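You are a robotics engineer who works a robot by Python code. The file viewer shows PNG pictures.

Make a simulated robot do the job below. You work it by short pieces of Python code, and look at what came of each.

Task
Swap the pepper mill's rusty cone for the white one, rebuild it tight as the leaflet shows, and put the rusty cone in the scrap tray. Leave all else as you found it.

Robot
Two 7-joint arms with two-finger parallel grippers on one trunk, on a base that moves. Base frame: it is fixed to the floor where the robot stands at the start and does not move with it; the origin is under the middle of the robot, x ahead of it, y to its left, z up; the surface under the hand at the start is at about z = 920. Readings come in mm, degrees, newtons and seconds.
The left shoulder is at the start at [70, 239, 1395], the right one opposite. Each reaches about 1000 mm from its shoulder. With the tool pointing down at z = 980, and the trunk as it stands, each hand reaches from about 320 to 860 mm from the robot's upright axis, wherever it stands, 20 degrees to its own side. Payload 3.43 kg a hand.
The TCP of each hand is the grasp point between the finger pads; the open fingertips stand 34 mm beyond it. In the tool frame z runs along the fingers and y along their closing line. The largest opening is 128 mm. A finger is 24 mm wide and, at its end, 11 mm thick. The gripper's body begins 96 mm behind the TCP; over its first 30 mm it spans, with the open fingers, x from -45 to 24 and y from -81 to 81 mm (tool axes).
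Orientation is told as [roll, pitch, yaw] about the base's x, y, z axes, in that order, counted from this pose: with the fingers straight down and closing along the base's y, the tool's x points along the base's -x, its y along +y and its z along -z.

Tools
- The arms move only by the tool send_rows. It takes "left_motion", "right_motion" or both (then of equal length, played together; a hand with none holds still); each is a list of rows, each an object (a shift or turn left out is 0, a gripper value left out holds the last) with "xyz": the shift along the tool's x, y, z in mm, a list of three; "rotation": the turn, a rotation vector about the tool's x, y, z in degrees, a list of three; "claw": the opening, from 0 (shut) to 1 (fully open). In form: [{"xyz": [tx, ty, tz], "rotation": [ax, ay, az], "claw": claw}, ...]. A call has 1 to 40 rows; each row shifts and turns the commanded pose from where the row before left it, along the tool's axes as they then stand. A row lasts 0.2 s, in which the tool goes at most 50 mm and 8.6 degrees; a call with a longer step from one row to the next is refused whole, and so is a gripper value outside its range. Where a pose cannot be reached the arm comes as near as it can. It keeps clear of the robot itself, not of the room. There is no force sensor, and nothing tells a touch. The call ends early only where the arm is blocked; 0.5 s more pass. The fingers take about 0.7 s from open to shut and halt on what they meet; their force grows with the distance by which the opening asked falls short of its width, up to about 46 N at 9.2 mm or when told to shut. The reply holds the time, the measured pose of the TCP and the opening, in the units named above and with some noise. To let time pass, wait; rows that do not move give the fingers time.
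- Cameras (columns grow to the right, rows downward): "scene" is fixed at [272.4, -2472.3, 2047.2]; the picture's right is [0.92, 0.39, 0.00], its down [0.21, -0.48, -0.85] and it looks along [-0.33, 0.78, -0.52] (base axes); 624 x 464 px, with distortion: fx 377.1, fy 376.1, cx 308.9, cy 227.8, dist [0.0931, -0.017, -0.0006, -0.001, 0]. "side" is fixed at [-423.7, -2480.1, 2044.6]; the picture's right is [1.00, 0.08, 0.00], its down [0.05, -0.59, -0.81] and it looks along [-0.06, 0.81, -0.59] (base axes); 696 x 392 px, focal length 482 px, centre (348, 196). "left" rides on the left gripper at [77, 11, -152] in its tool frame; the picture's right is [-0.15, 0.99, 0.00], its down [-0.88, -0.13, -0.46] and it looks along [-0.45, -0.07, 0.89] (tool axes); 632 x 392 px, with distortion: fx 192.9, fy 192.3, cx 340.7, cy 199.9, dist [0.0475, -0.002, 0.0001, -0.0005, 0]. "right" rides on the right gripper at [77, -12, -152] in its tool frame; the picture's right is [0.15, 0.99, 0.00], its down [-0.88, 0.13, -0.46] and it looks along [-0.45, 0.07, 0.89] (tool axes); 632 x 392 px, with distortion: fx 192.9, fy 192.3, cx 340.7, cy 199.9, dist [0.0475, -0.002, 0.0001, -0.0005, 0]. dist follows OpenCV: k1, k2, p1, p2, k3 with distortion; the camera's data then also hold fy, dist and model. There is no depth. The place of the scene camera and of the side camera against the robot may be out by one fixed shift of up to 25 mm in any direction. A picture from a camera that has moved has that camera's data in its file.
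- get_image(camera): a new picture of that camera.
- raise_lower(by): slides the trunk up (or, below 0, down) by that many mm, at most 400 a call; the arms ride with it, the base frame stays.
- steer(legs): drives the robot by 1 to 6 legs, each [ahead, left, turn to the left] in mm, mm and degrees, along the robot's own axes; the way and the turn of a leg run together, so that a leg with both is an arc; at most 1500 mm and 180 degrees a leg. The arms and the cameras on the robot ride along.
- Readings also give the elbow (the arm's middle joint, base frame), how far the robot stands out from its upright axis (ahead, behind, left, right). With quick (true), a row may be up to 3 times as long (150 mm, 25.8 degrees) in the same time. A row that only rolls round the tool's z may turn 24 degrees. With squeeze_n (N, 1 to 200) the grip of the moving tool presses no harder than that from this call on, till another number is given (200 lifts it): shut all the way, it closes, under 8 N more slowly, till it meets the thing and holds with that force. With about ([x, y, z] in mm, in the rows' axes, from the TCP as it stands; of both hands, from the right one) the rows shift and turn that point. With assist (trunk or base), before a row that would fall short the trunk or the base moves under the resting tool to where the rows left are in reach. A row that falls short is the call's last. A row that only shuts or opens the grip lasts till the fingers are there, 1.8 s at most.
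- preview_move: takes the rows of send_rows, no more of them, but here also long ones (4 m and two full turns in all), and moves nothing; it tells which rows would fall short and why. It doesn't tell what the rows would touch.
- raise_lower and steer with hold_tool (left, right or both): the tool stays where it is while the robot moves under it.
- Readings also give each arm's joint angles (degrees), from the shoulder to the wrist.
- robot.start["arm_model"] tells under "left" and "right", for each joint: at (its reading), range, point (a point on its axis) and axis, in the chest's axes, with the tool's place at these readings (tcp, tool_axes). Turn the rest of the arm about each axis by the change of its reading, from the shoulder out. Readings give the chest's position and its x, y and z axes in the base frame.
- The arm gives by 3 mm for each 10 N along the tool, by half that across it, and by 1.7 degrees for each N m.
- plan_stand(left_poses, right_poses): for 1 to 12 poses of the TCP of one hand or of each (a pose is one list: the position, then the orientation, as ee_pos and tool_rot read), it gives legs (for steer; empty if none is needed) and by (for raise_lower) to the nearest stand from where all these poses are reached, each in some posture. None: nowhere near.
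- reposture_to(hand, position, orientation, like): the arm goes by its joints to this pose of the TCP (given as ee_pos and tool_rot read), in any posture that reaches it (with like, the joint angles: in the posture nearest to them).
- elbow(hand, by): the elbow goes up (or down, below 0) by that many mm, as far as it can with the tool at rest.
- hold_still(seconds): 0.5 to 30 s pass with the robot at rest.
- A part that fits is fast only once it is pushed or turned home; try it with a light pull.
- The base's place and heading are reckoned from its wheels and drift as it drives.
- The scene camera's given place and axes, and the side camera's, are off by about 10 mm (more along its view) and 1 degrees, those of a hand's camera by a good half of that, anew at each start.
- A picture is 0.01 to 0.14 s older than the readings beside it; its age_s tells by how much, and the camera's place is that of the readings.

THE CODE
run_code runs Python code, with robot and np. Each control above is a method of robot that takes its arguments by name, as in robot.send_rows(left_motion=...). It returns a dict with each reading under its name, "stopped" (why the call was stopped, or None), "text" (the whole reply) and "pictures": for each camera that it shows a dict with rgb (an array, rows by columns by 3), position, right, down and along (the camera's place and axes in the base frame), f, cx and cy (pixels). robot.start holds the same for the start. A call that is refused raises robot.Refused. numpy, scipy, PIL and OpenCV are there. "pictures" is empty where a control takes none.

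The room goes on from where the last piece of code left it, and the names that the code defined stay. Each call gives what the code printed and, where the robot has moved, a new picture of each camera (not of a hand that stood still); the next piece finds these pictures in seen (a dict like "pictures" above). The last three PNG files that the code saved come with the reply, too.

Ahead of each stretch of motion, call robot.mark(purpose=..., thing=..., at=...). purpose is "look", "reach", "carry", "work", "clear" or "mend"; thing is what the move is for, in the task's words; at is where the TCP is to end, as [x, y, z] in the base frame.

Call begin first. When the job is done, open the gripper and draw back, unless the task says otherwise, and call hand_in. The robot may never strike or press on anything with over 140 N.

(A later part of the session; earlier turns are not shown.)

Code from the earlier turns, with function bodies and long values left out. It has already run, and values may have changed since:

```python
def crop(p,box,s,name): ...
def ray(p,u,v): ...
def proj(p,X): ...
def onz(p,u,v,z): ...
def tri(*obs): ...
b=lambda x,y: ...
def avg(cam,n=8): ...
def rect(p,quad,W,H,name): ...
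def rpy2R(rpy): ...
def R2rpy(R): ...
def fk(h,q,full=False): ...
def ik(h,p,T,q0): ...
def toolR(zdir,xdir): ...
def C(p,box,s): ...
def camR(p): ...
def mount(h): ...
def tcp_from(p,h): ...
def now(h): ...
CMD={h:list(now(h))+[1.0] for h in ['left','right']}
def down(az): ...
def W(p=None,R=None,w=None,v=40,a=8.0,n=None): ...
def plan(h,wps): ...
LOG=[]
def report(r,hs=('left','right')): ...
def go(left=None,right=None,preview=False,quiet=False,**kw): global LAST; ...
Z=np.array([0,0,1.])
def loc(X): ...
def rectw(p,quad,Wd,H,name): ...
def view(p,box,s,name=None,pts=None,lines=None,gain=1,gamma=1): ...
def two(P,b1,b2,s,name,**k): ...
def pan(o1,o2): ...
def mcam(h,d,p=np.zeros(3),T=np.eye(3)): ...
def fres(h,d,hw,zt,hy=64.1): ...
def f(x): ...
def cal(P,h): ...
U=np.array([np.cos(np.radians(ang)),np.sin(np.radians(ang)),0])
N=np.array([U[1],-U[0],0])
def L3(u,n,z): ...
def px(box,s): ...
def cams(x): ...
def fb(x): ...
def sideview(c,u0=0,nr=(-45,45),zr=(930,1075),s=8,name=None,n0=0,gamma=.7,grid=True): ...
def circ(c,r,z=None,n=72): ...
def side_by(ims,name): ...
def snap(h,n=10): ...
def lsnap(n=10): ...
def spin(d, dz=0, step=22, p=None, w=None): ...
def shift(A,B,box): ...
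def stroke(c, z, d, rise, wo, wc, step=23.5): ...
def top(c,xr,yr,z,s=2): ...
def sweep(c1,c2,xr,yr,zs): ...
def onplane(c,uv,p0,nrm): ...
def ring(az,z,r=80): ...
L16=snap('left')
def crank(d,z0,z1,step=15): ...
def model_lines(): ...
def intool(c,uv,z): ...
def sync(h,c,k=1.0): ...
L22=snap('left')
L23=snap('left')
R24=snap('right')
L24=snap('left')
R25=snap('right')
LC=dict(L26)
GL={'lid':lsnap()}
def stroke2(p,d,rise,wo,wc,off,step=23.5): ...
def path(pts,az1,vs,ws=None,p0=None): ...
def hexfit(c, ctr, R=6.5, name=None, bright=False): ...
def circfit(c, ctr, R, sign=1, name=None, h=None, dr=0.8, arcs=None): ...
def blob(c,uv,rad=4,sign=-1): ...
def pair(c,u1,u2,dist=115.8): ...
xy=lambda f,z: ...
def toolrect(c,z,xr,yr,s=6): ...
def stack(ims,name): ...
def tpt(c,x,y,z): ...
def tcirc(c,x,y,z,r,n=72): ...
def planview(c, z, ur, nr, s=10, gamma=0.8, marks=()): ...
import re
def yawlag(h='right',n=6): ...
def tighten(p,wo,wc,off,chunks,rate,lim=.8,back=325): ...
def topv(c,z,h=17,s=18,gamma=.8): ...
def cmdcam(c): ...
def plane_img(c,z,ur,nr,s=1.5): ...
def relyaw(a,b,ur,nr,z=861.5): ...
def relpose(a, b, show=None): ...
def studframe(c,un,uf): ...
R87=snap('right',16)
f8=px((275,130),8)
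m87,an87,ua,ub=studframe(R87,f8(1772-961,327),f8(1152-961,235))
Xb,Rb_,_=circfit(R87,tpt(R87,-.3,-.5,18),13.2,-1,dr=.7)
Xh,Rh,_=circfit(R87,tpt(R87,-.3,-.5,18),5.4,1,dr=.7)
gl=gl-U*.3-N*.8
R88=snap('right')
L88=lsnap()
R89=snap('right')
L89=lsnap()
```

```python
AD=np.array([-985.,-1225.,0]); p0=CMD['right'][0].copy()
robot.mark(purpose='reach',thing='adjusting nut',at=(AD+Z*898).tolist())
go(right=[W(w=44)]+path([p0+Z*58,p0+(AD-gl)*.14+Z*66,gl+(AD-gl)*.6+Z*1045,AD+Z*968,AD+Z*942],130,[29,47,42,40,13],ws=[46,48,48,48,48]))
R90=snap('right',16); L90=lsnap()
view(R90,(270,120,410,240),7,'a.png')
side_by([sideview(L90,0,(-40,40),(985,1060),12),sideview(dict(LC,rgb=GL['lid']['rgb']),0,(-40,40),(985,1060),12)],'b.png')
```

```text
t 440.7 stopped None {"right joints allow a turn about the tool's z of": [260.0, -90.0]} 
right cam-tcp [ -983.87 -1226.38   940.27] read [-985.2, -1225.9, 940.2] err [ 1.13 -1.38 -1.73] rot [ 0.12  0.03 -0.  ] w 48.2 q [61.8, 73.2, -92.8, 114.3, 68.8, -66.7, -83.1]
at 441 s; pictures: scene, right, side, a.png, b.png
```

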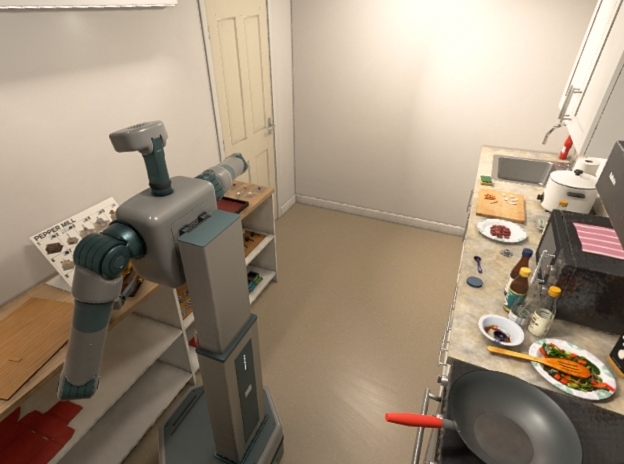

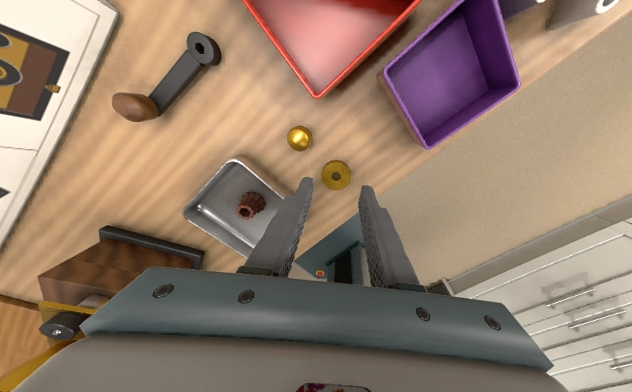

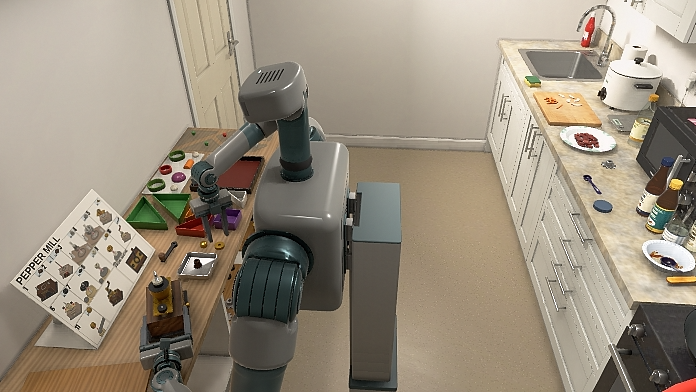

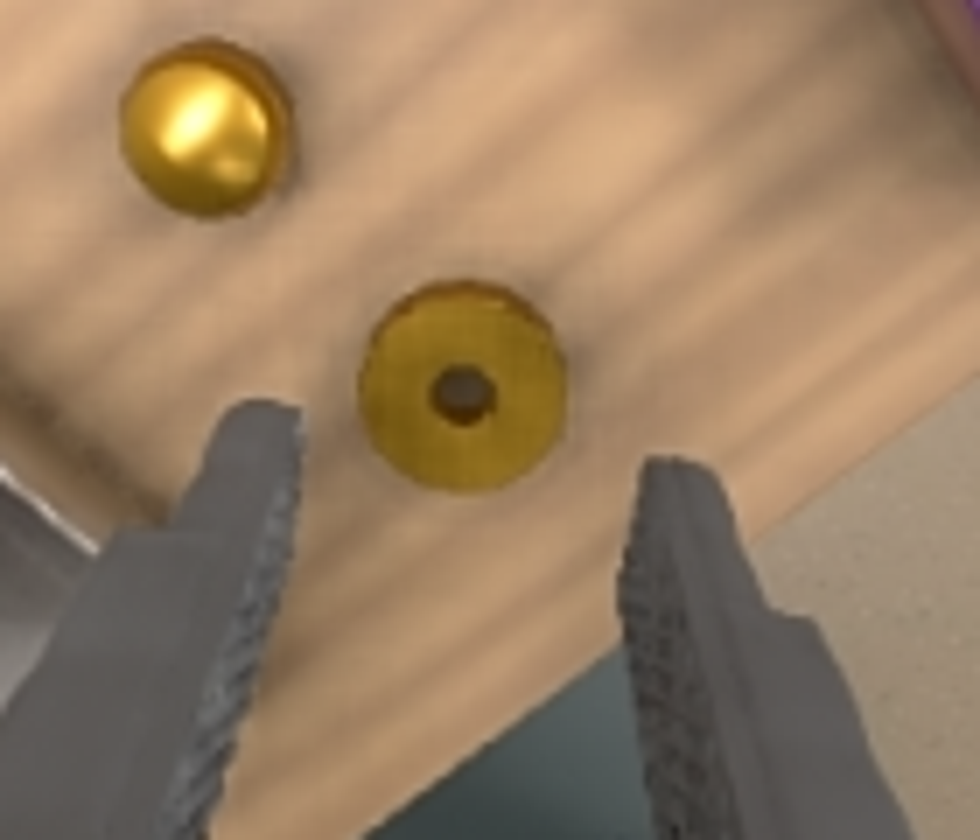

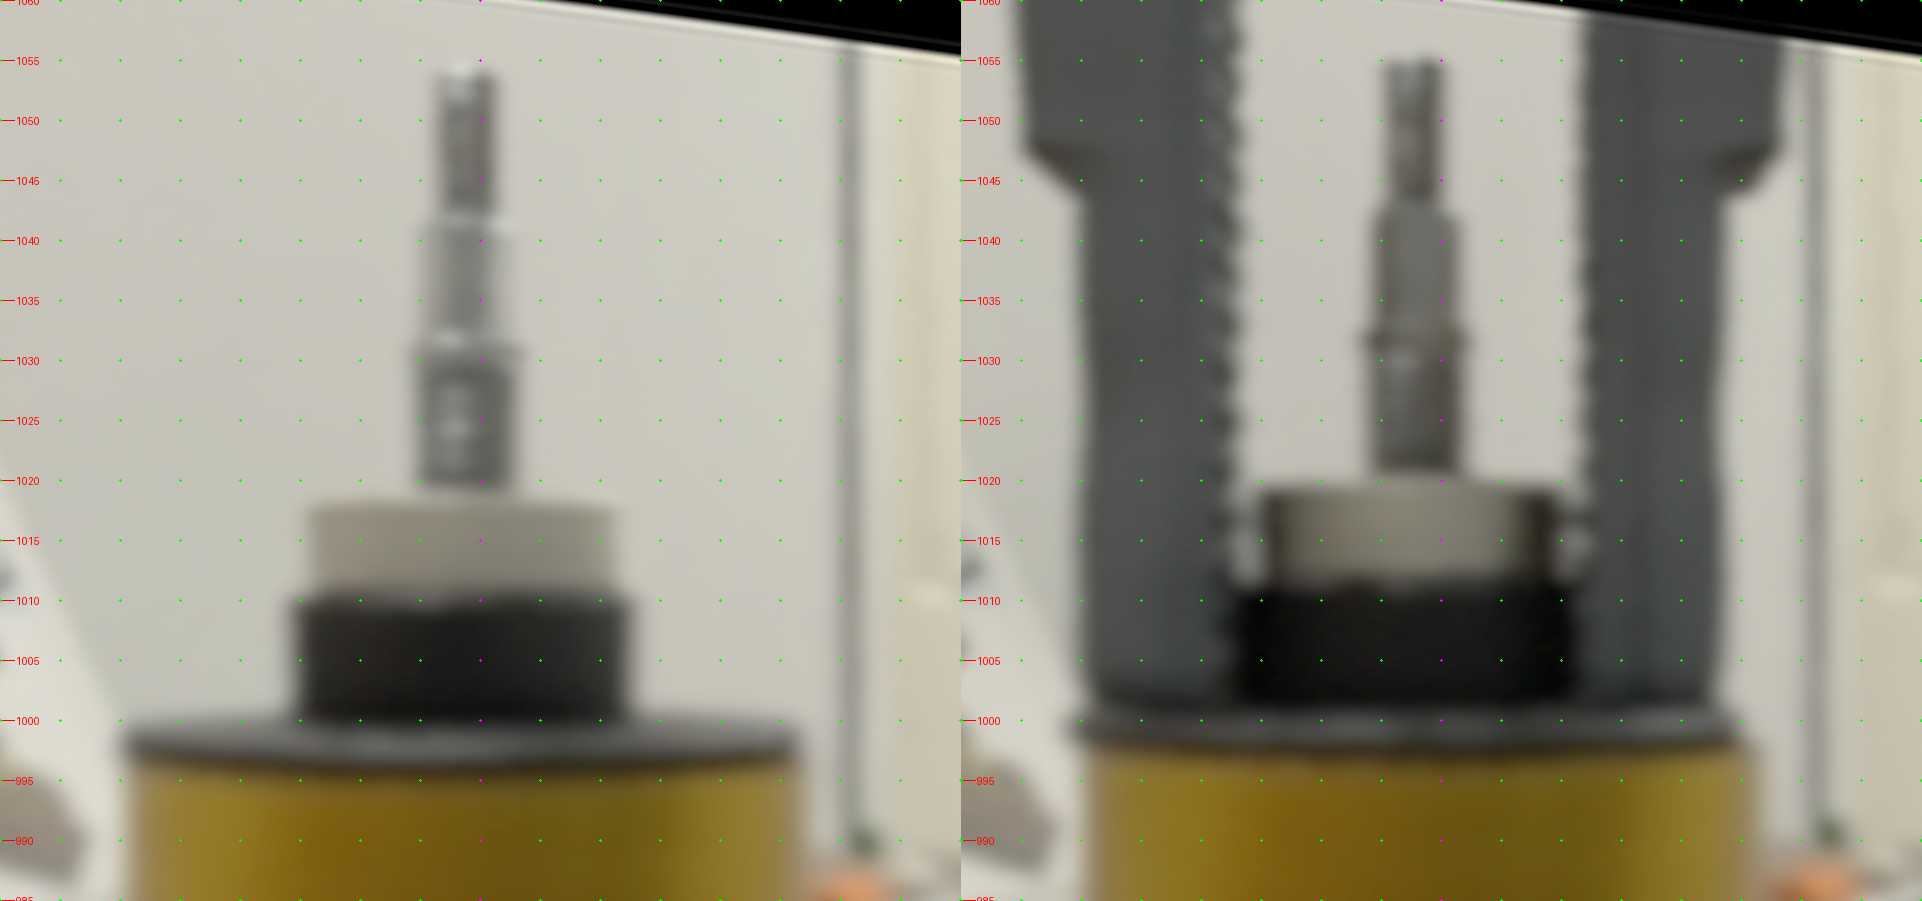

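```python
c=R90; X=onz(c,335.6,175.9,872.5); Xc,Rr,sc_=circfit(c,X,5.3,1,dr=.7); t_=c['T'].T@(Xc-c['tcp']); print(c['T'].T@(X-c['tcp']),t_,Rr)
p=CMD['right'][0]+CMD['right'][1]@np.array([t_[0],t_[1],t_[2]-24.5])
robot.mark(purpose='reach',thing='adjusting nut',at=p.tolist())
go(right=path([p+Z*14,p],155,[16,7.5],ws=[47,45])+[W(w=20)])
R91=snap('right',16)
view(R91,(305,165,370,225),14,'a.png',lines=[tcirc(R91,0,0,24.5,17.3),tcirc(R91,0,0,24.5,5.3)],gamma=.8)
```

```text
[ 3.59 -2.04 67.74] [ 3.46 -1.86 67.74] 5.47318395830934
t 443.3 stopped None {"right joints allow a turn about the tool's z of": [280.0, -60.0]} 
right cam-tcp [ -988.09 -1225.48   896.8 ] read [-987.6, -1225.7, 896.8] err [ 0.56 -1.93 -1.96] rot [-0.27  0.08 -0.03] w 32.6 q [59.3, 70.5, -95.3, 109.4, 66.9, -61.6, -108.5]
at 443 s; pictures: scene, right, side, a.png
```

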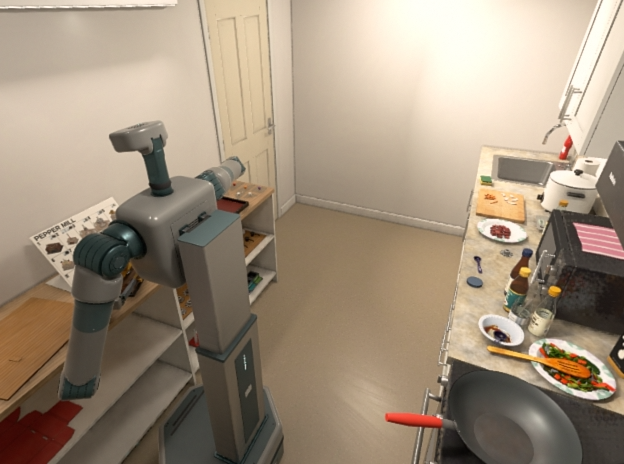

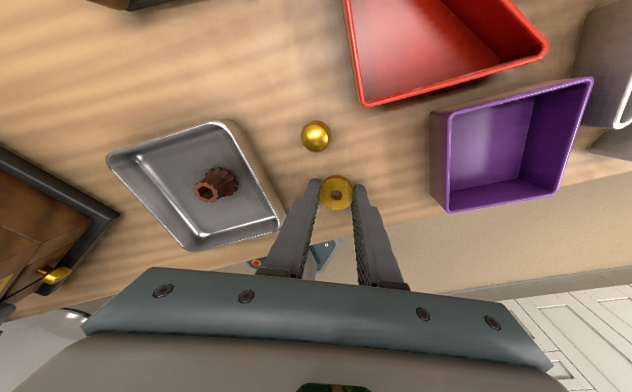

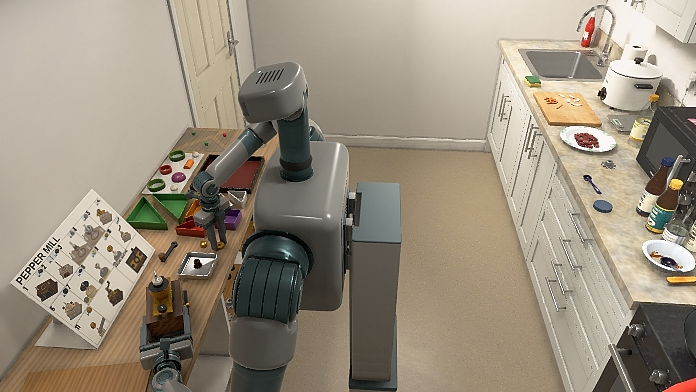

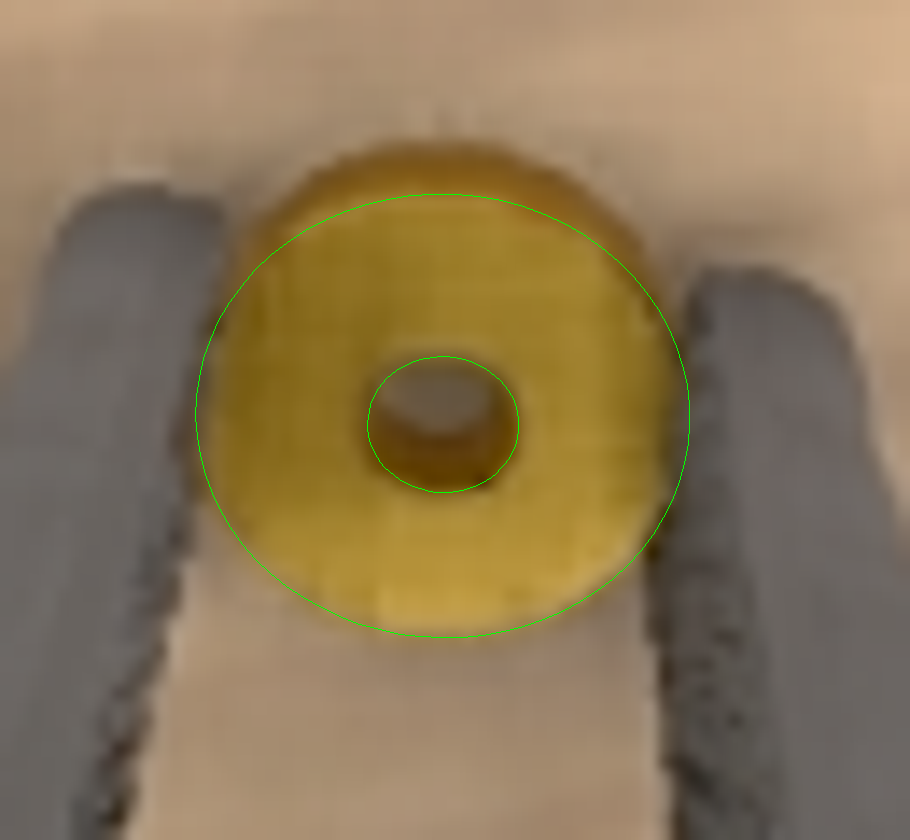

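```python
p0=CMD['right'][0].copy(); ga=L3(1.9,0.9,0); dxy=ga-np.r_[p0[:2],0]
robot.mark(purpose='carry',thing='adjusting nut',at=(ga+Z*1062).tolist())
go(right=path([p0+Z*25,p0+dxy*.05+Z*68,p0+dxy*.55+Z*180,ga-dxy*.1+Z*1108,ga+Z*1106,ga+Z*1096],248,[25,47,45,40,18,10])+[W(ga+Z*1084,v=6)])
R92=snap('right',16); L92=lsnap()
side_by([sideview(L92,0,(-35,35),(1000,1066),14),view(R92,(305,165,370,225),14,lines=[tcirc(R92,0,0,24.5,17.3),tcirc(R92,0,0,24.5,5.3)],gamma=.8)],'a.png')
view(R92,(270,110,410,250),7,'b.png')
```

```text
t 447.3 stopped None {"right joints allow a turn about the tool's z of": [340.0, -10.0]} 
right cam-tcp [-1044.56 -1551.2   1082.74] read [-1044.6, -1549.7, 1082.6] err [ 0.59 -2.5  -1.26] rot [ 0.03  0.32 -0.23] w 20.2 q [83.0, 34.3, -93.0, 118.0, 81.2, -86.6, -162.4]
at 447 s; pictures: scene, right, side, a.png, b.png
```

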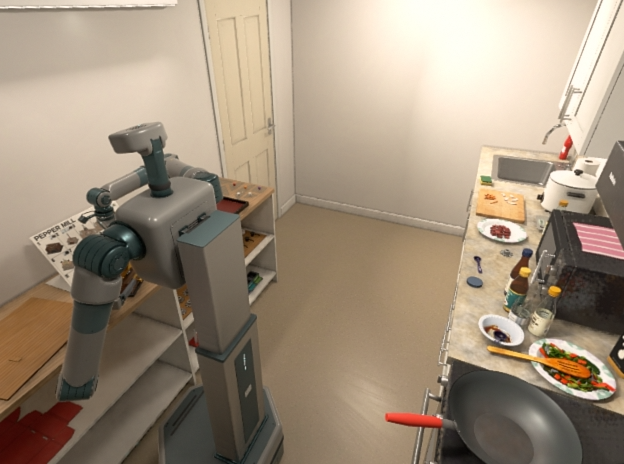

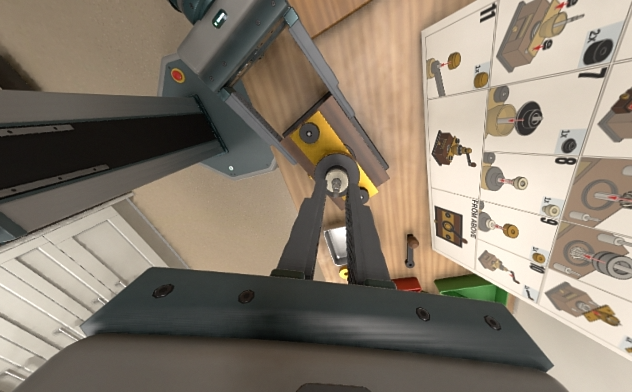

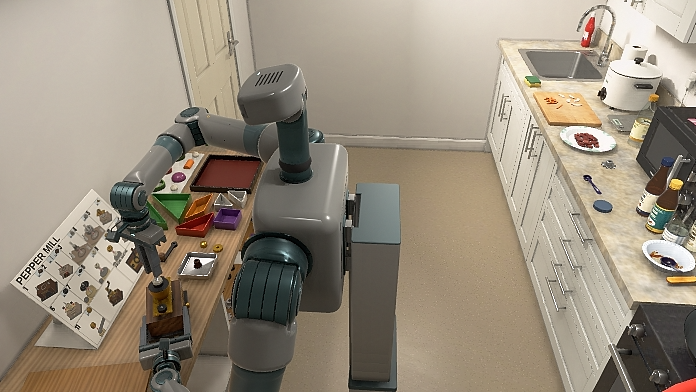

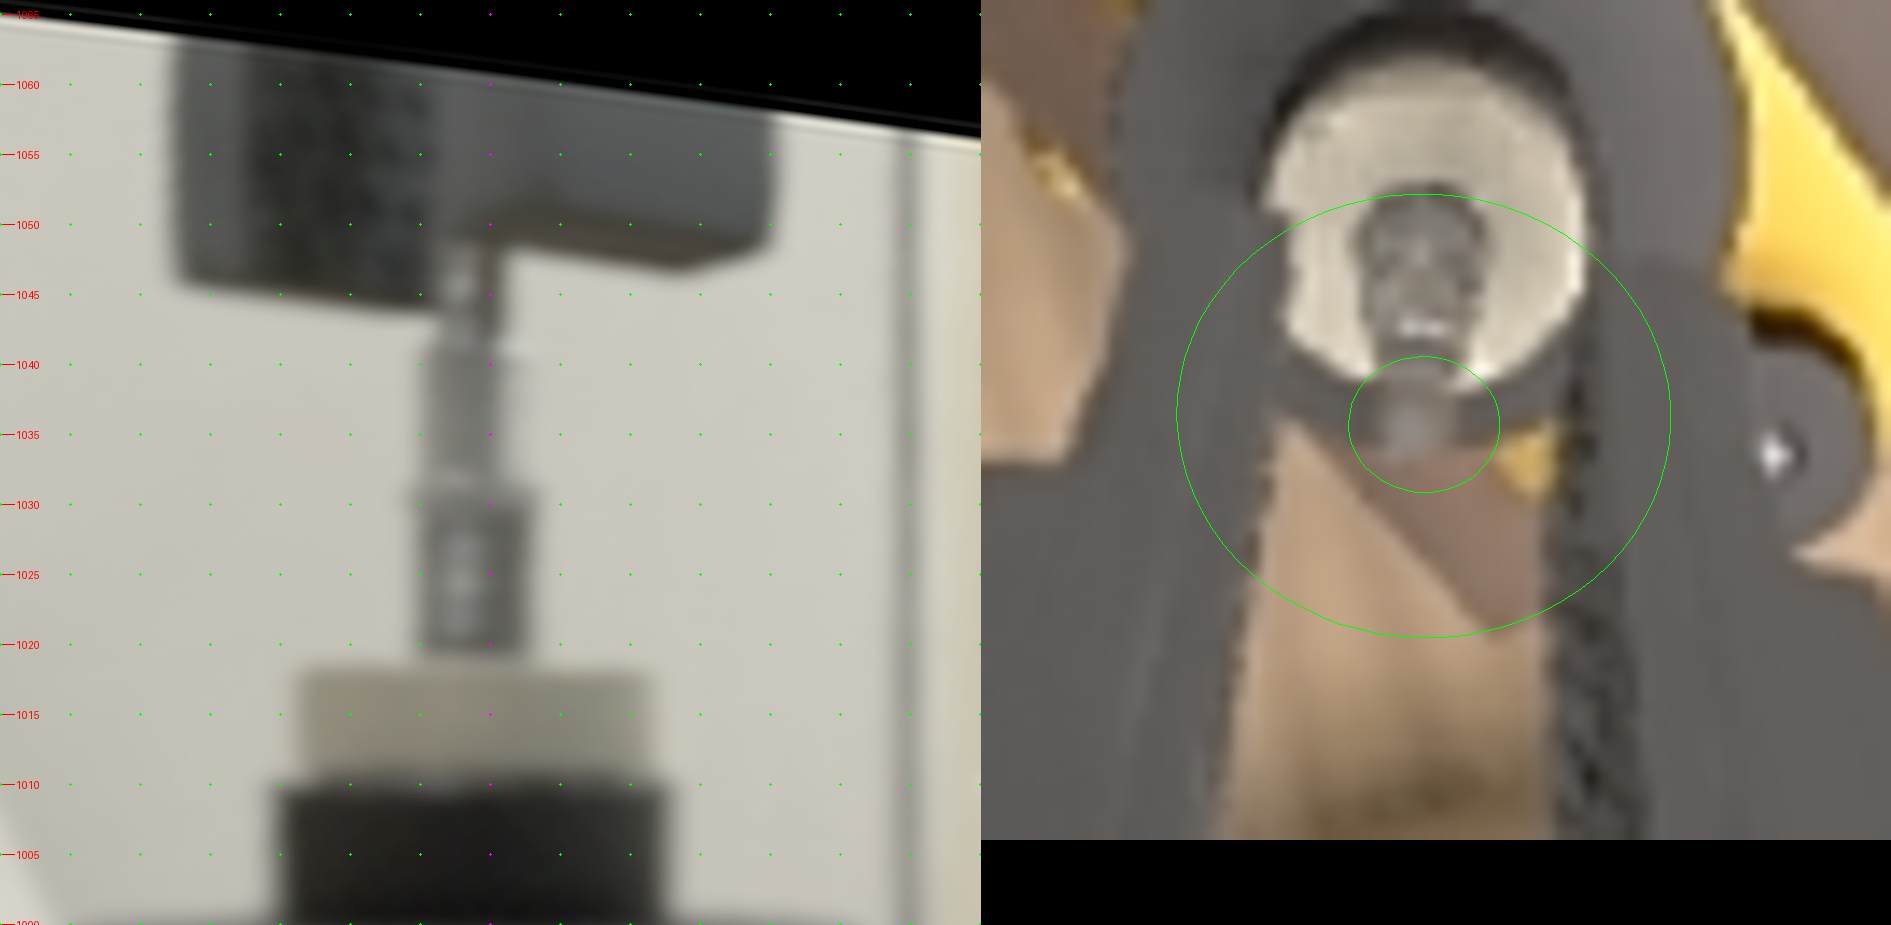

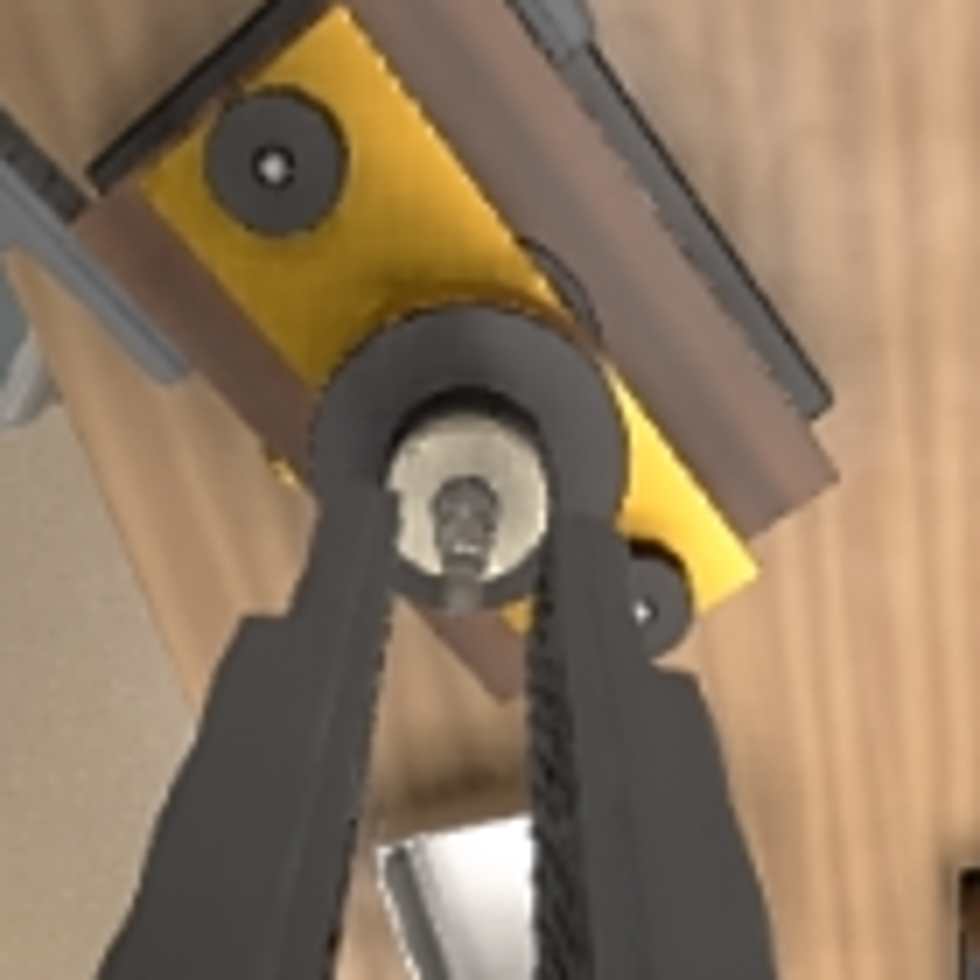

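```python
sA=avg('side',12)
side_by([view(sA,(150,215,250,300),10,gamma=.9),view(R92,(300,215,420,300),8,gamma=.9)],'a.png')
view(L92,(330,0,632,200),5,'b.png',gamma=.8)
print(LOG[-2][2][:700]); print(LOG[-1][2][:400])
```

```text
time: 443.3
left_ee_pos: [-1015.7, -1614.2, 920.9]
left_tool_rot: [0.3, 84.9, -65.1]
left_gripper_width: 99.8
left_joint angles: [7.2, 22.9, -45.7, 96.9, 109.1, -21.8, 90.1]
left_elbow: [-666.3, -2046.1, 997.0]
right_ee_pos: [-987.6, -1225.7, 896.8]
right_tool_rot: [-0.3, 0.1, -25.0]
right_gripper_width: 32.6
right_joint angles: [59.3, 70.5, -95.3, 109.4, 66.9, -61.6, -108.5]
right_elbow: [-761.1, -1033.8, 1306.4]
right joints allow a turn about the tool's z of: [280.0, -60.0]
trunk travel left (down, up): [-875.0, 65.0]
robot x, y, heading: [-529.9, -1659.3, -178.8]
stands out: [553.0, 299.0, 467.0, 709.0]
chest position: [-534.4, -1659.5, 1395.2]
chest axes: [[-0.9997, -0.0225, -0.002], [0
time: 447.3
left_ee_pos: [-1016.3, -1614.6, 920.8]
left_tool_rot: [0.3, 85.1, -65.2]
left_gripper_width: 99.8
left_joint angles: [7.7, 23.3, -46.3, 97.5, 108.7, -21.5, 91.1]
left_elbow: [-668.6, -2051.8, 997.9]
right_ee_pos: [-1044.6, -1549.7, 1082.6]
right_tool_rot: [0.2, 0.0, 68.0]
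right_gripper_width: 20.2
right_joint angles: [83.0, 34.3, -93.0, 118.0, 81.2, -86.6, -162.4]
right_elbow: [-979.2,
at 447 s; pictures: a.png, b.png
```

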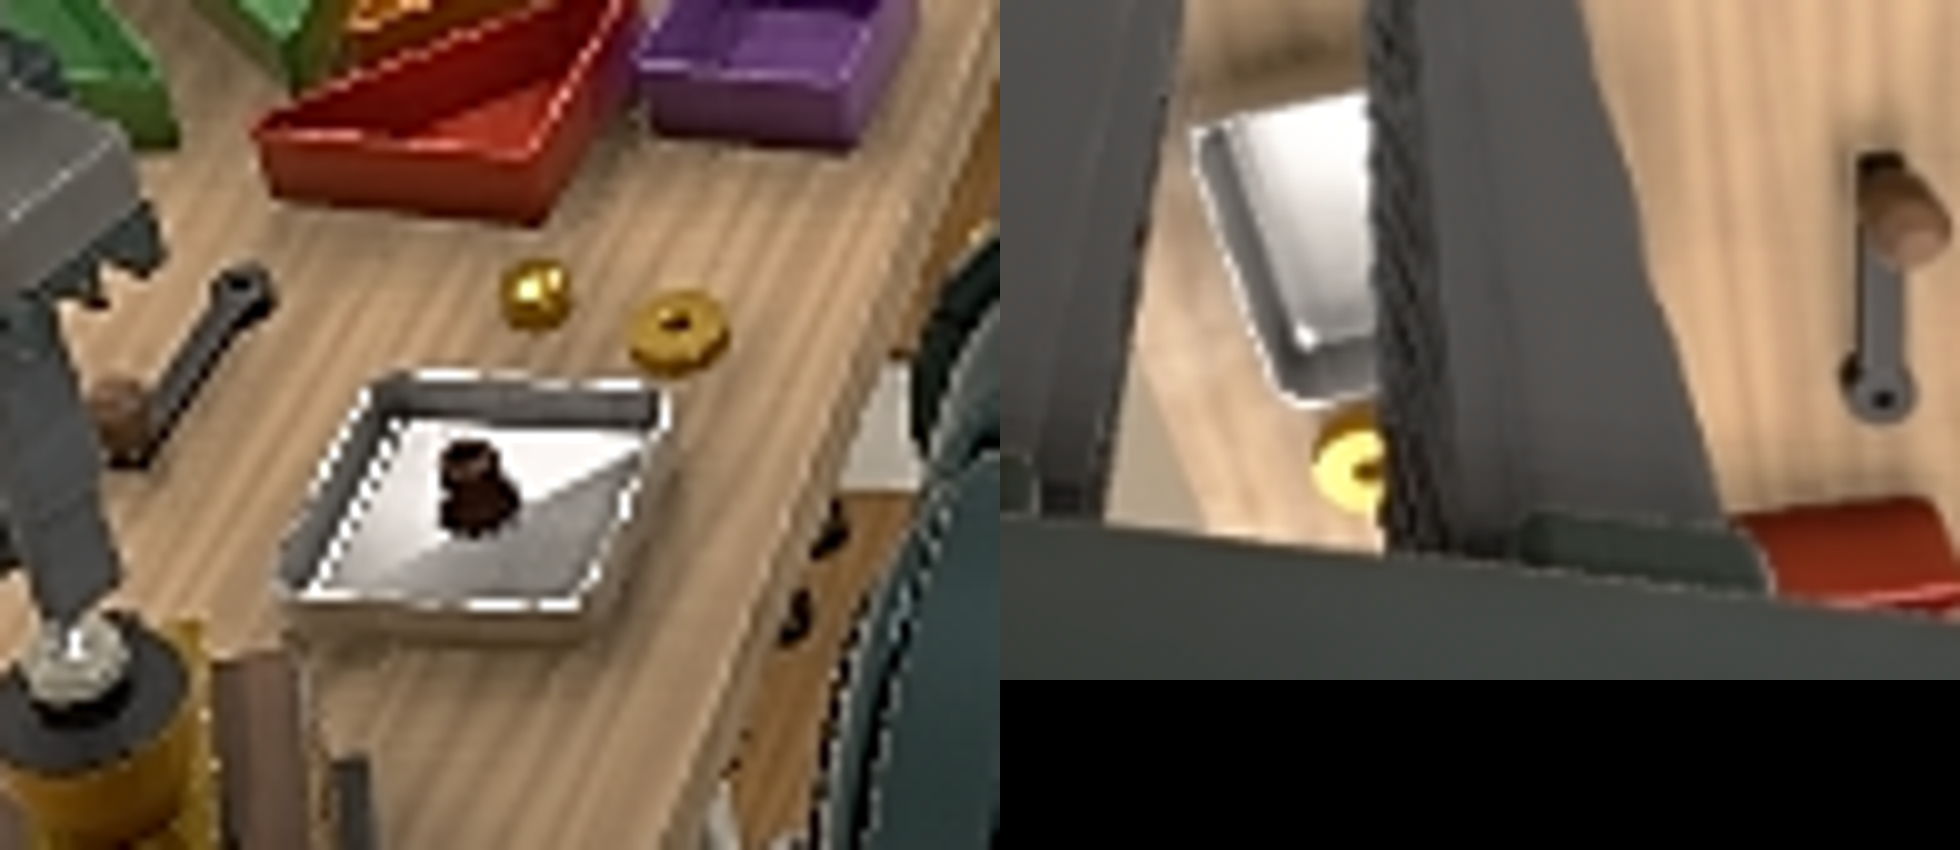

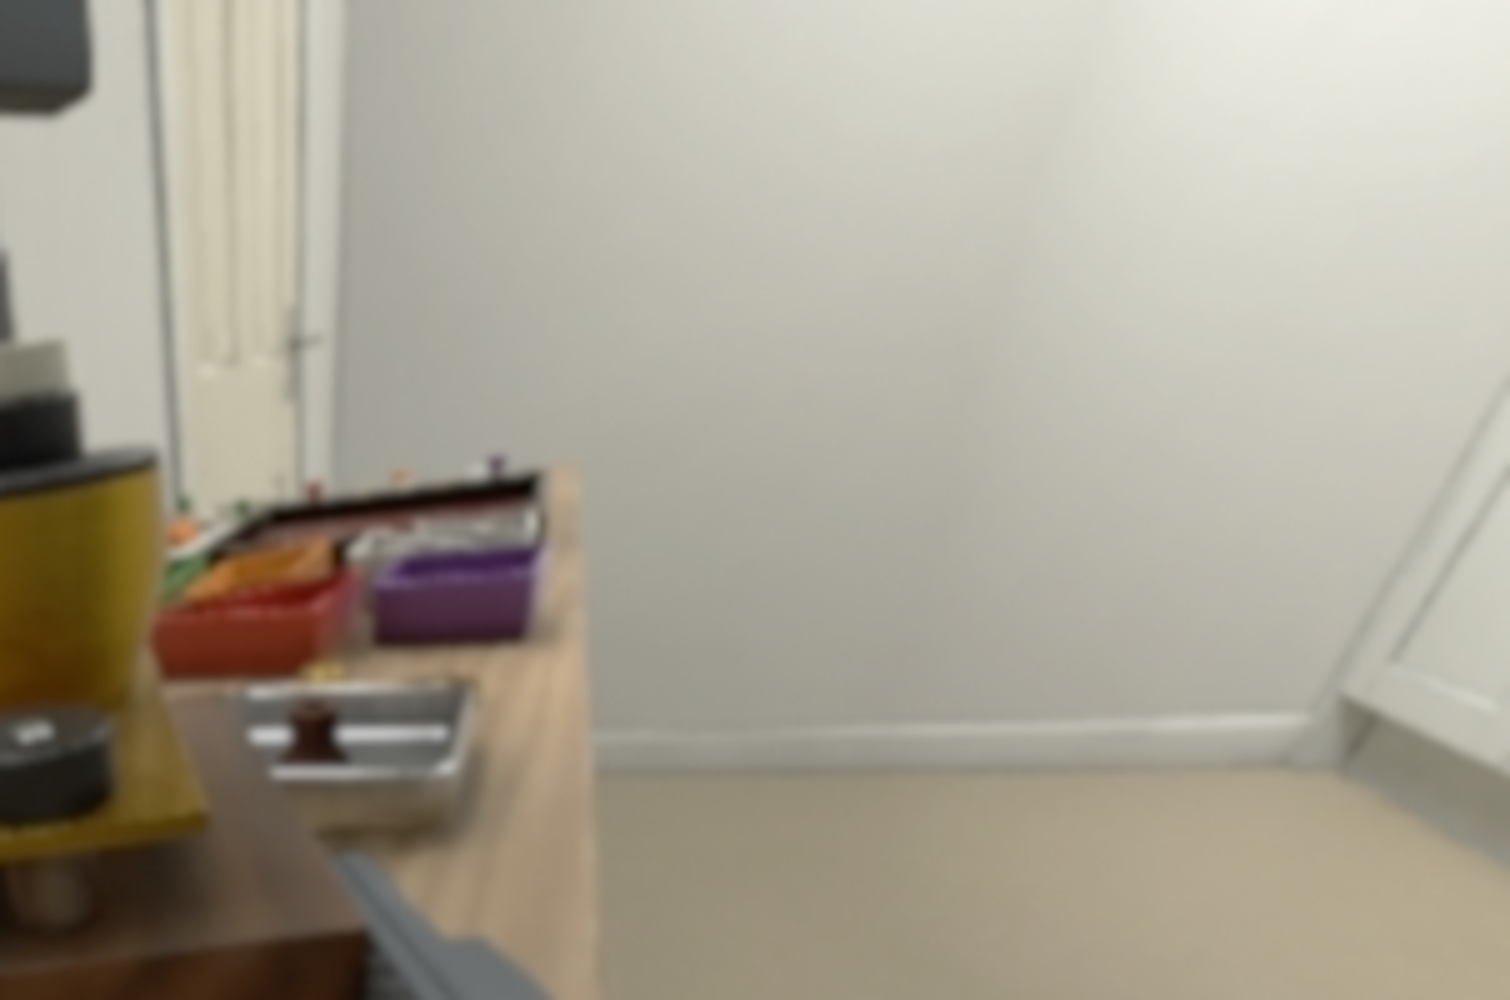

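```python
for t,c,tx in LOG:
    p,R,cl=c['right']; pl,Rl,cll=c['left']
    if 66<t<131: print(round(t,1),np.round(loc(p),1),round(np.degrees(np.arctan2(R[1,0],R[0,0])),1),round(float(cl)*128,1),re.search(r'right_gripper_width: (\S+)',tx).group(1),'| L',np.round(loc(pl),1),round(float(cll)*128,1),re.search(r'left_gripper_width: (\S+)',tx).group(1))
ims=[]
for c in (L16,L22,L23,L24):
    uv=proj(c,L3(0,0,1030)); print(c['t'],uv,loc(c['position'])); ims.append(view(c,(int(uv[0])-40,max(int(uv[1])-40,0),int(uv[0])+40,max(int(uv[1])-40,0)+80),6,gamma=.7))
side_by(ims,'a.png')
side_by([view(c,(305,165,370,225),10,gamma=.8,lines=[tcirc(c,0,0,24.5,17.3)]) for c in (R24,R25,R91)],'b.png')
```

```text
70.0 [   5.8   -2.4 1087.2] -114.0 10.0 23.2 | L [ -31.   -81.2 1062. ] 8.0 22.1
71.3 [   5.8   -2.4 1113.2] -114.0 10.0 23.2 | L [ -31.   -81.2 1062. ] 8.0 22.1
75.1 [294.5 139.4 898.3] 180.0 10.0 23.2 | L [ -13.   -2. 1018.] 54.0 53.9
76.6 [294.5 139.4 950. ] 180.0 40.0 39.9 | L [ -13.    -3.3 1016.7] 40.0 40.1
80.6 [ -52.9  -57.3 1087. ] 180.0 0.0 0.0 | L [ -13.    -3.3 1016.7] 20.0 34.7
85.2 [  50.8   63.4 1087. ] 180.0 0.0 0.0 | L [ -13.    -3.3 1016.7] 20.0 34.7
92.9 [  50.8   63.4 1088. ] 180.0 0.0 0.0 | L [ -13.    -3.3 1019.7] 20.0 34.7
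100.4 [  22.3  -80.6 1091. ] 180.0 0.0 0.0 | L [ -13.    -3.3 1023.9] 20.0 35.1
102.9 [  -3.1   -2.1 1103. ] 117.8 38.0 37.7 | L [ -13.    -3.3 1023.9] 20.0 35.1
106.5 [   3.4   -3.  1110.4] 117.8 8.0 20.8 | L [ -13.    -3.3 1023.9] 20.0 35.1
110.7 [330.3  40.2 898.5] 90.0 8.0 20.8 | L [ -13.    -3.3 1027.9] 20.0 35.1
112.3 [330.3  40.2 955. ] 90.0 38.0 37.9 | L [ -13.    -3.3 1027.9] 20.0 35.1
115.9 [   4.    -2.5 1100. ] 25.3 48.0 47.9 | L [ -13.    -3.3 1027.9] 20.0 35.1
117.6 [   2.5   -1.3 1068.3] 25.3 18.0 35.2 | L [ -13.    -3.3 1027.9] 20.0 35.1
120.4 [   2.5   -1.3 1104.3] 25.3 18.0 35.2 | L [ -40.1   -2.5 1030.7] 100.0 100.6
124.5 [268.8 193.6 898. ] 0.0 18.0 35.2 | L [-69.8  -0.7 920.8] 124.0 124.4
126.2 [268.8 193.6 950. ] 0.0 50.0 50.1 | L [-69.8  -1.2 921.8] 85.0 99.9
129.2 [   3.2   -2.2 1075. ] -64.7 46.0 45.9 | L [-69.8  -1.2 921.8] 85.0 99.9
80.6 [345.93 184.46] [-164.78    4.89 1097.78]
110.7 [347.07 197.57] [-163.19    6.04 1111.06]
115.9 [346.55 196.89] [-165.01    6.44 1110.53]
120.4 [346.2  187.18] [-189.48    6.05 1111.37]
at 447 s; pictures: a.png, b.png
```

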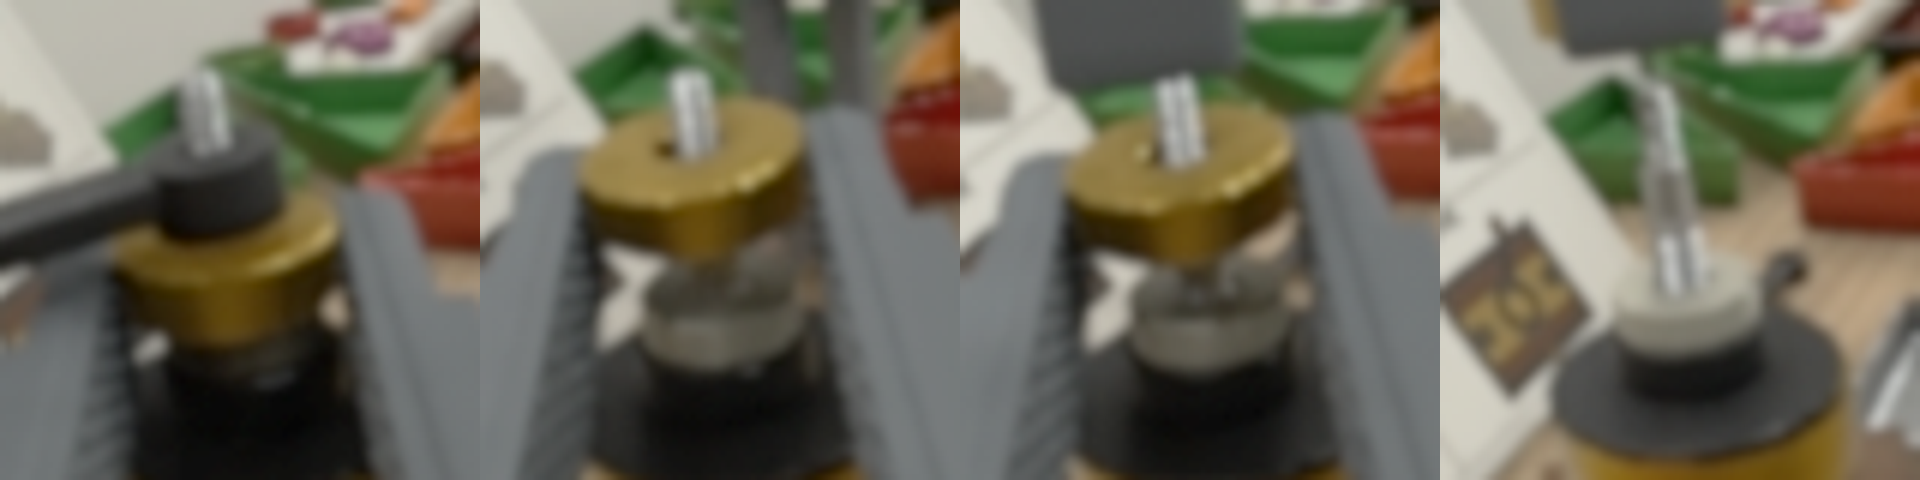

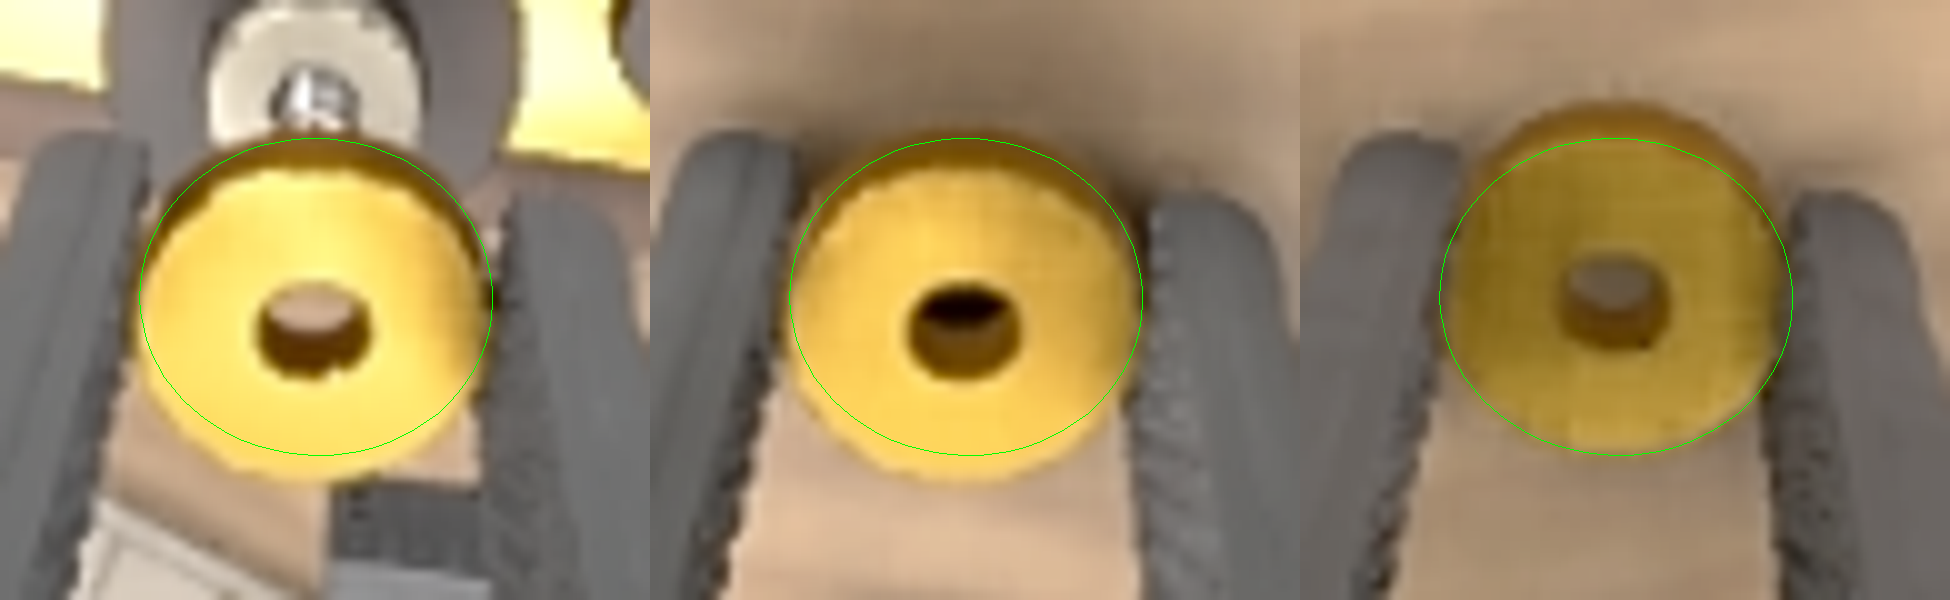

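```python
Xn=onz(R92,345.6,273.3,871.5); print('nut',Xn)
f7=px((270,110),7)
m92,an92,_,_=studframe(R92,f7(273,167),f7(640,610)); tm=R92['T'].T@(m92-R92['tcp']); print(loc(m92),an92,tm,loc(R92['tcp']))
for z in (26,27,28,29): print(z,intool(R92,(335.5,195.1),z))
Xb,Rb_,_=circfit(R92,tpt(R92,-1,-.5,63.5),13.0,-1,dr=.6); print(R92['T'].T@(Xb-R92['tcp']),Rb_)
view(R92,(320,165,355,205),22,'a.png',lines=[tcirc(R92,0,0,27.5,2.5),tcirc(R92,0,0,50.5,4.4),tcirc(R92,0,0,63.5,13.2),tcirc(R92,0,0,63.5,5.4)],gamma=.8)
```

```text
nut [ -988.31 -1240.18   871.5 ]
[  0.78  -1.35 973.5 ] 116.48548207800555 [  0.83   1.31 109.18] [   0.07    0.66 1082.67]
26 [-1.05 -0.54 26.  ]
27 [-1.54 -0.5  27.  ]
28 [-2.02 -0.45 28.  ]
29 [-2.5  -0.41 29.  ]
[-1.35 -0.4  63.5 ] 14.068674556420126
at 447 s; pictures: a.png
```

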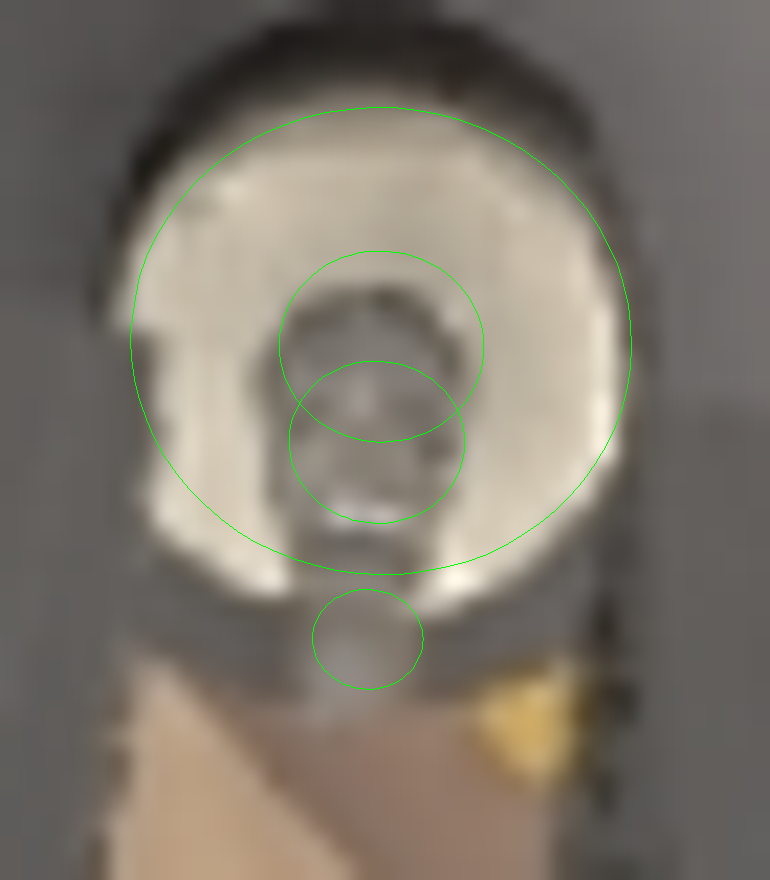

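```python
AD=np.array([-988.3,-1239.,0]); p0=CMD['right'][0].copy()
robot.mark(purpose='mend',thing='adjusting nut',at=(AD+Z*895).tolist())
go(right=path([p0+Z*18,p0+(AD-ga)*.14+Z*22,ga+(AD-ga)*.6+Z*1045,AD+Z*968,AD+Z*932],160,[18,45,40,38,18],ws=[32,45,45,45,45]))
R93=snap('right',16)
view(R93,(270,120,410,240),7,'a.png')
c=R93; X=blob(c,(336,180),5,-1); X=onz(c,*X,871.5); Xc,Rr,sc_=circfit(c,X,5.3,1,dr=.7); print(Xc,Rr,c['T'].T@(Xc-c['tcp']))
side_by([view(c,(312,155,362,205),18,gamma=.8,lines=[circ(Xc,Rr),circ(Xc,17.3)]),view(R90,(312,151,362,201),18,gamma=.8)],'b.png')
```

```text
t 450.4 stopped None {"right joints allow a turn about the tool's z of": [280.0, -60.0]} 
right cam-tcp [ -986.19 -1240.46   930.77] read [-986.9, -1239.8, 931.8] err [ 2.11 -1.46 -1.23] rot [-0.21 -0.16 -0.35] w 45.0 q [64.3, 71.4, -96.6, 114.1, 68.5, -65.6, -110.6]
[ -988.92 -1239.17   871.5 ] 5.630967449416503 [ 2.79  0.23 59.77]
at 450 s; pictures: scene, right, side, a.png, b.png
```

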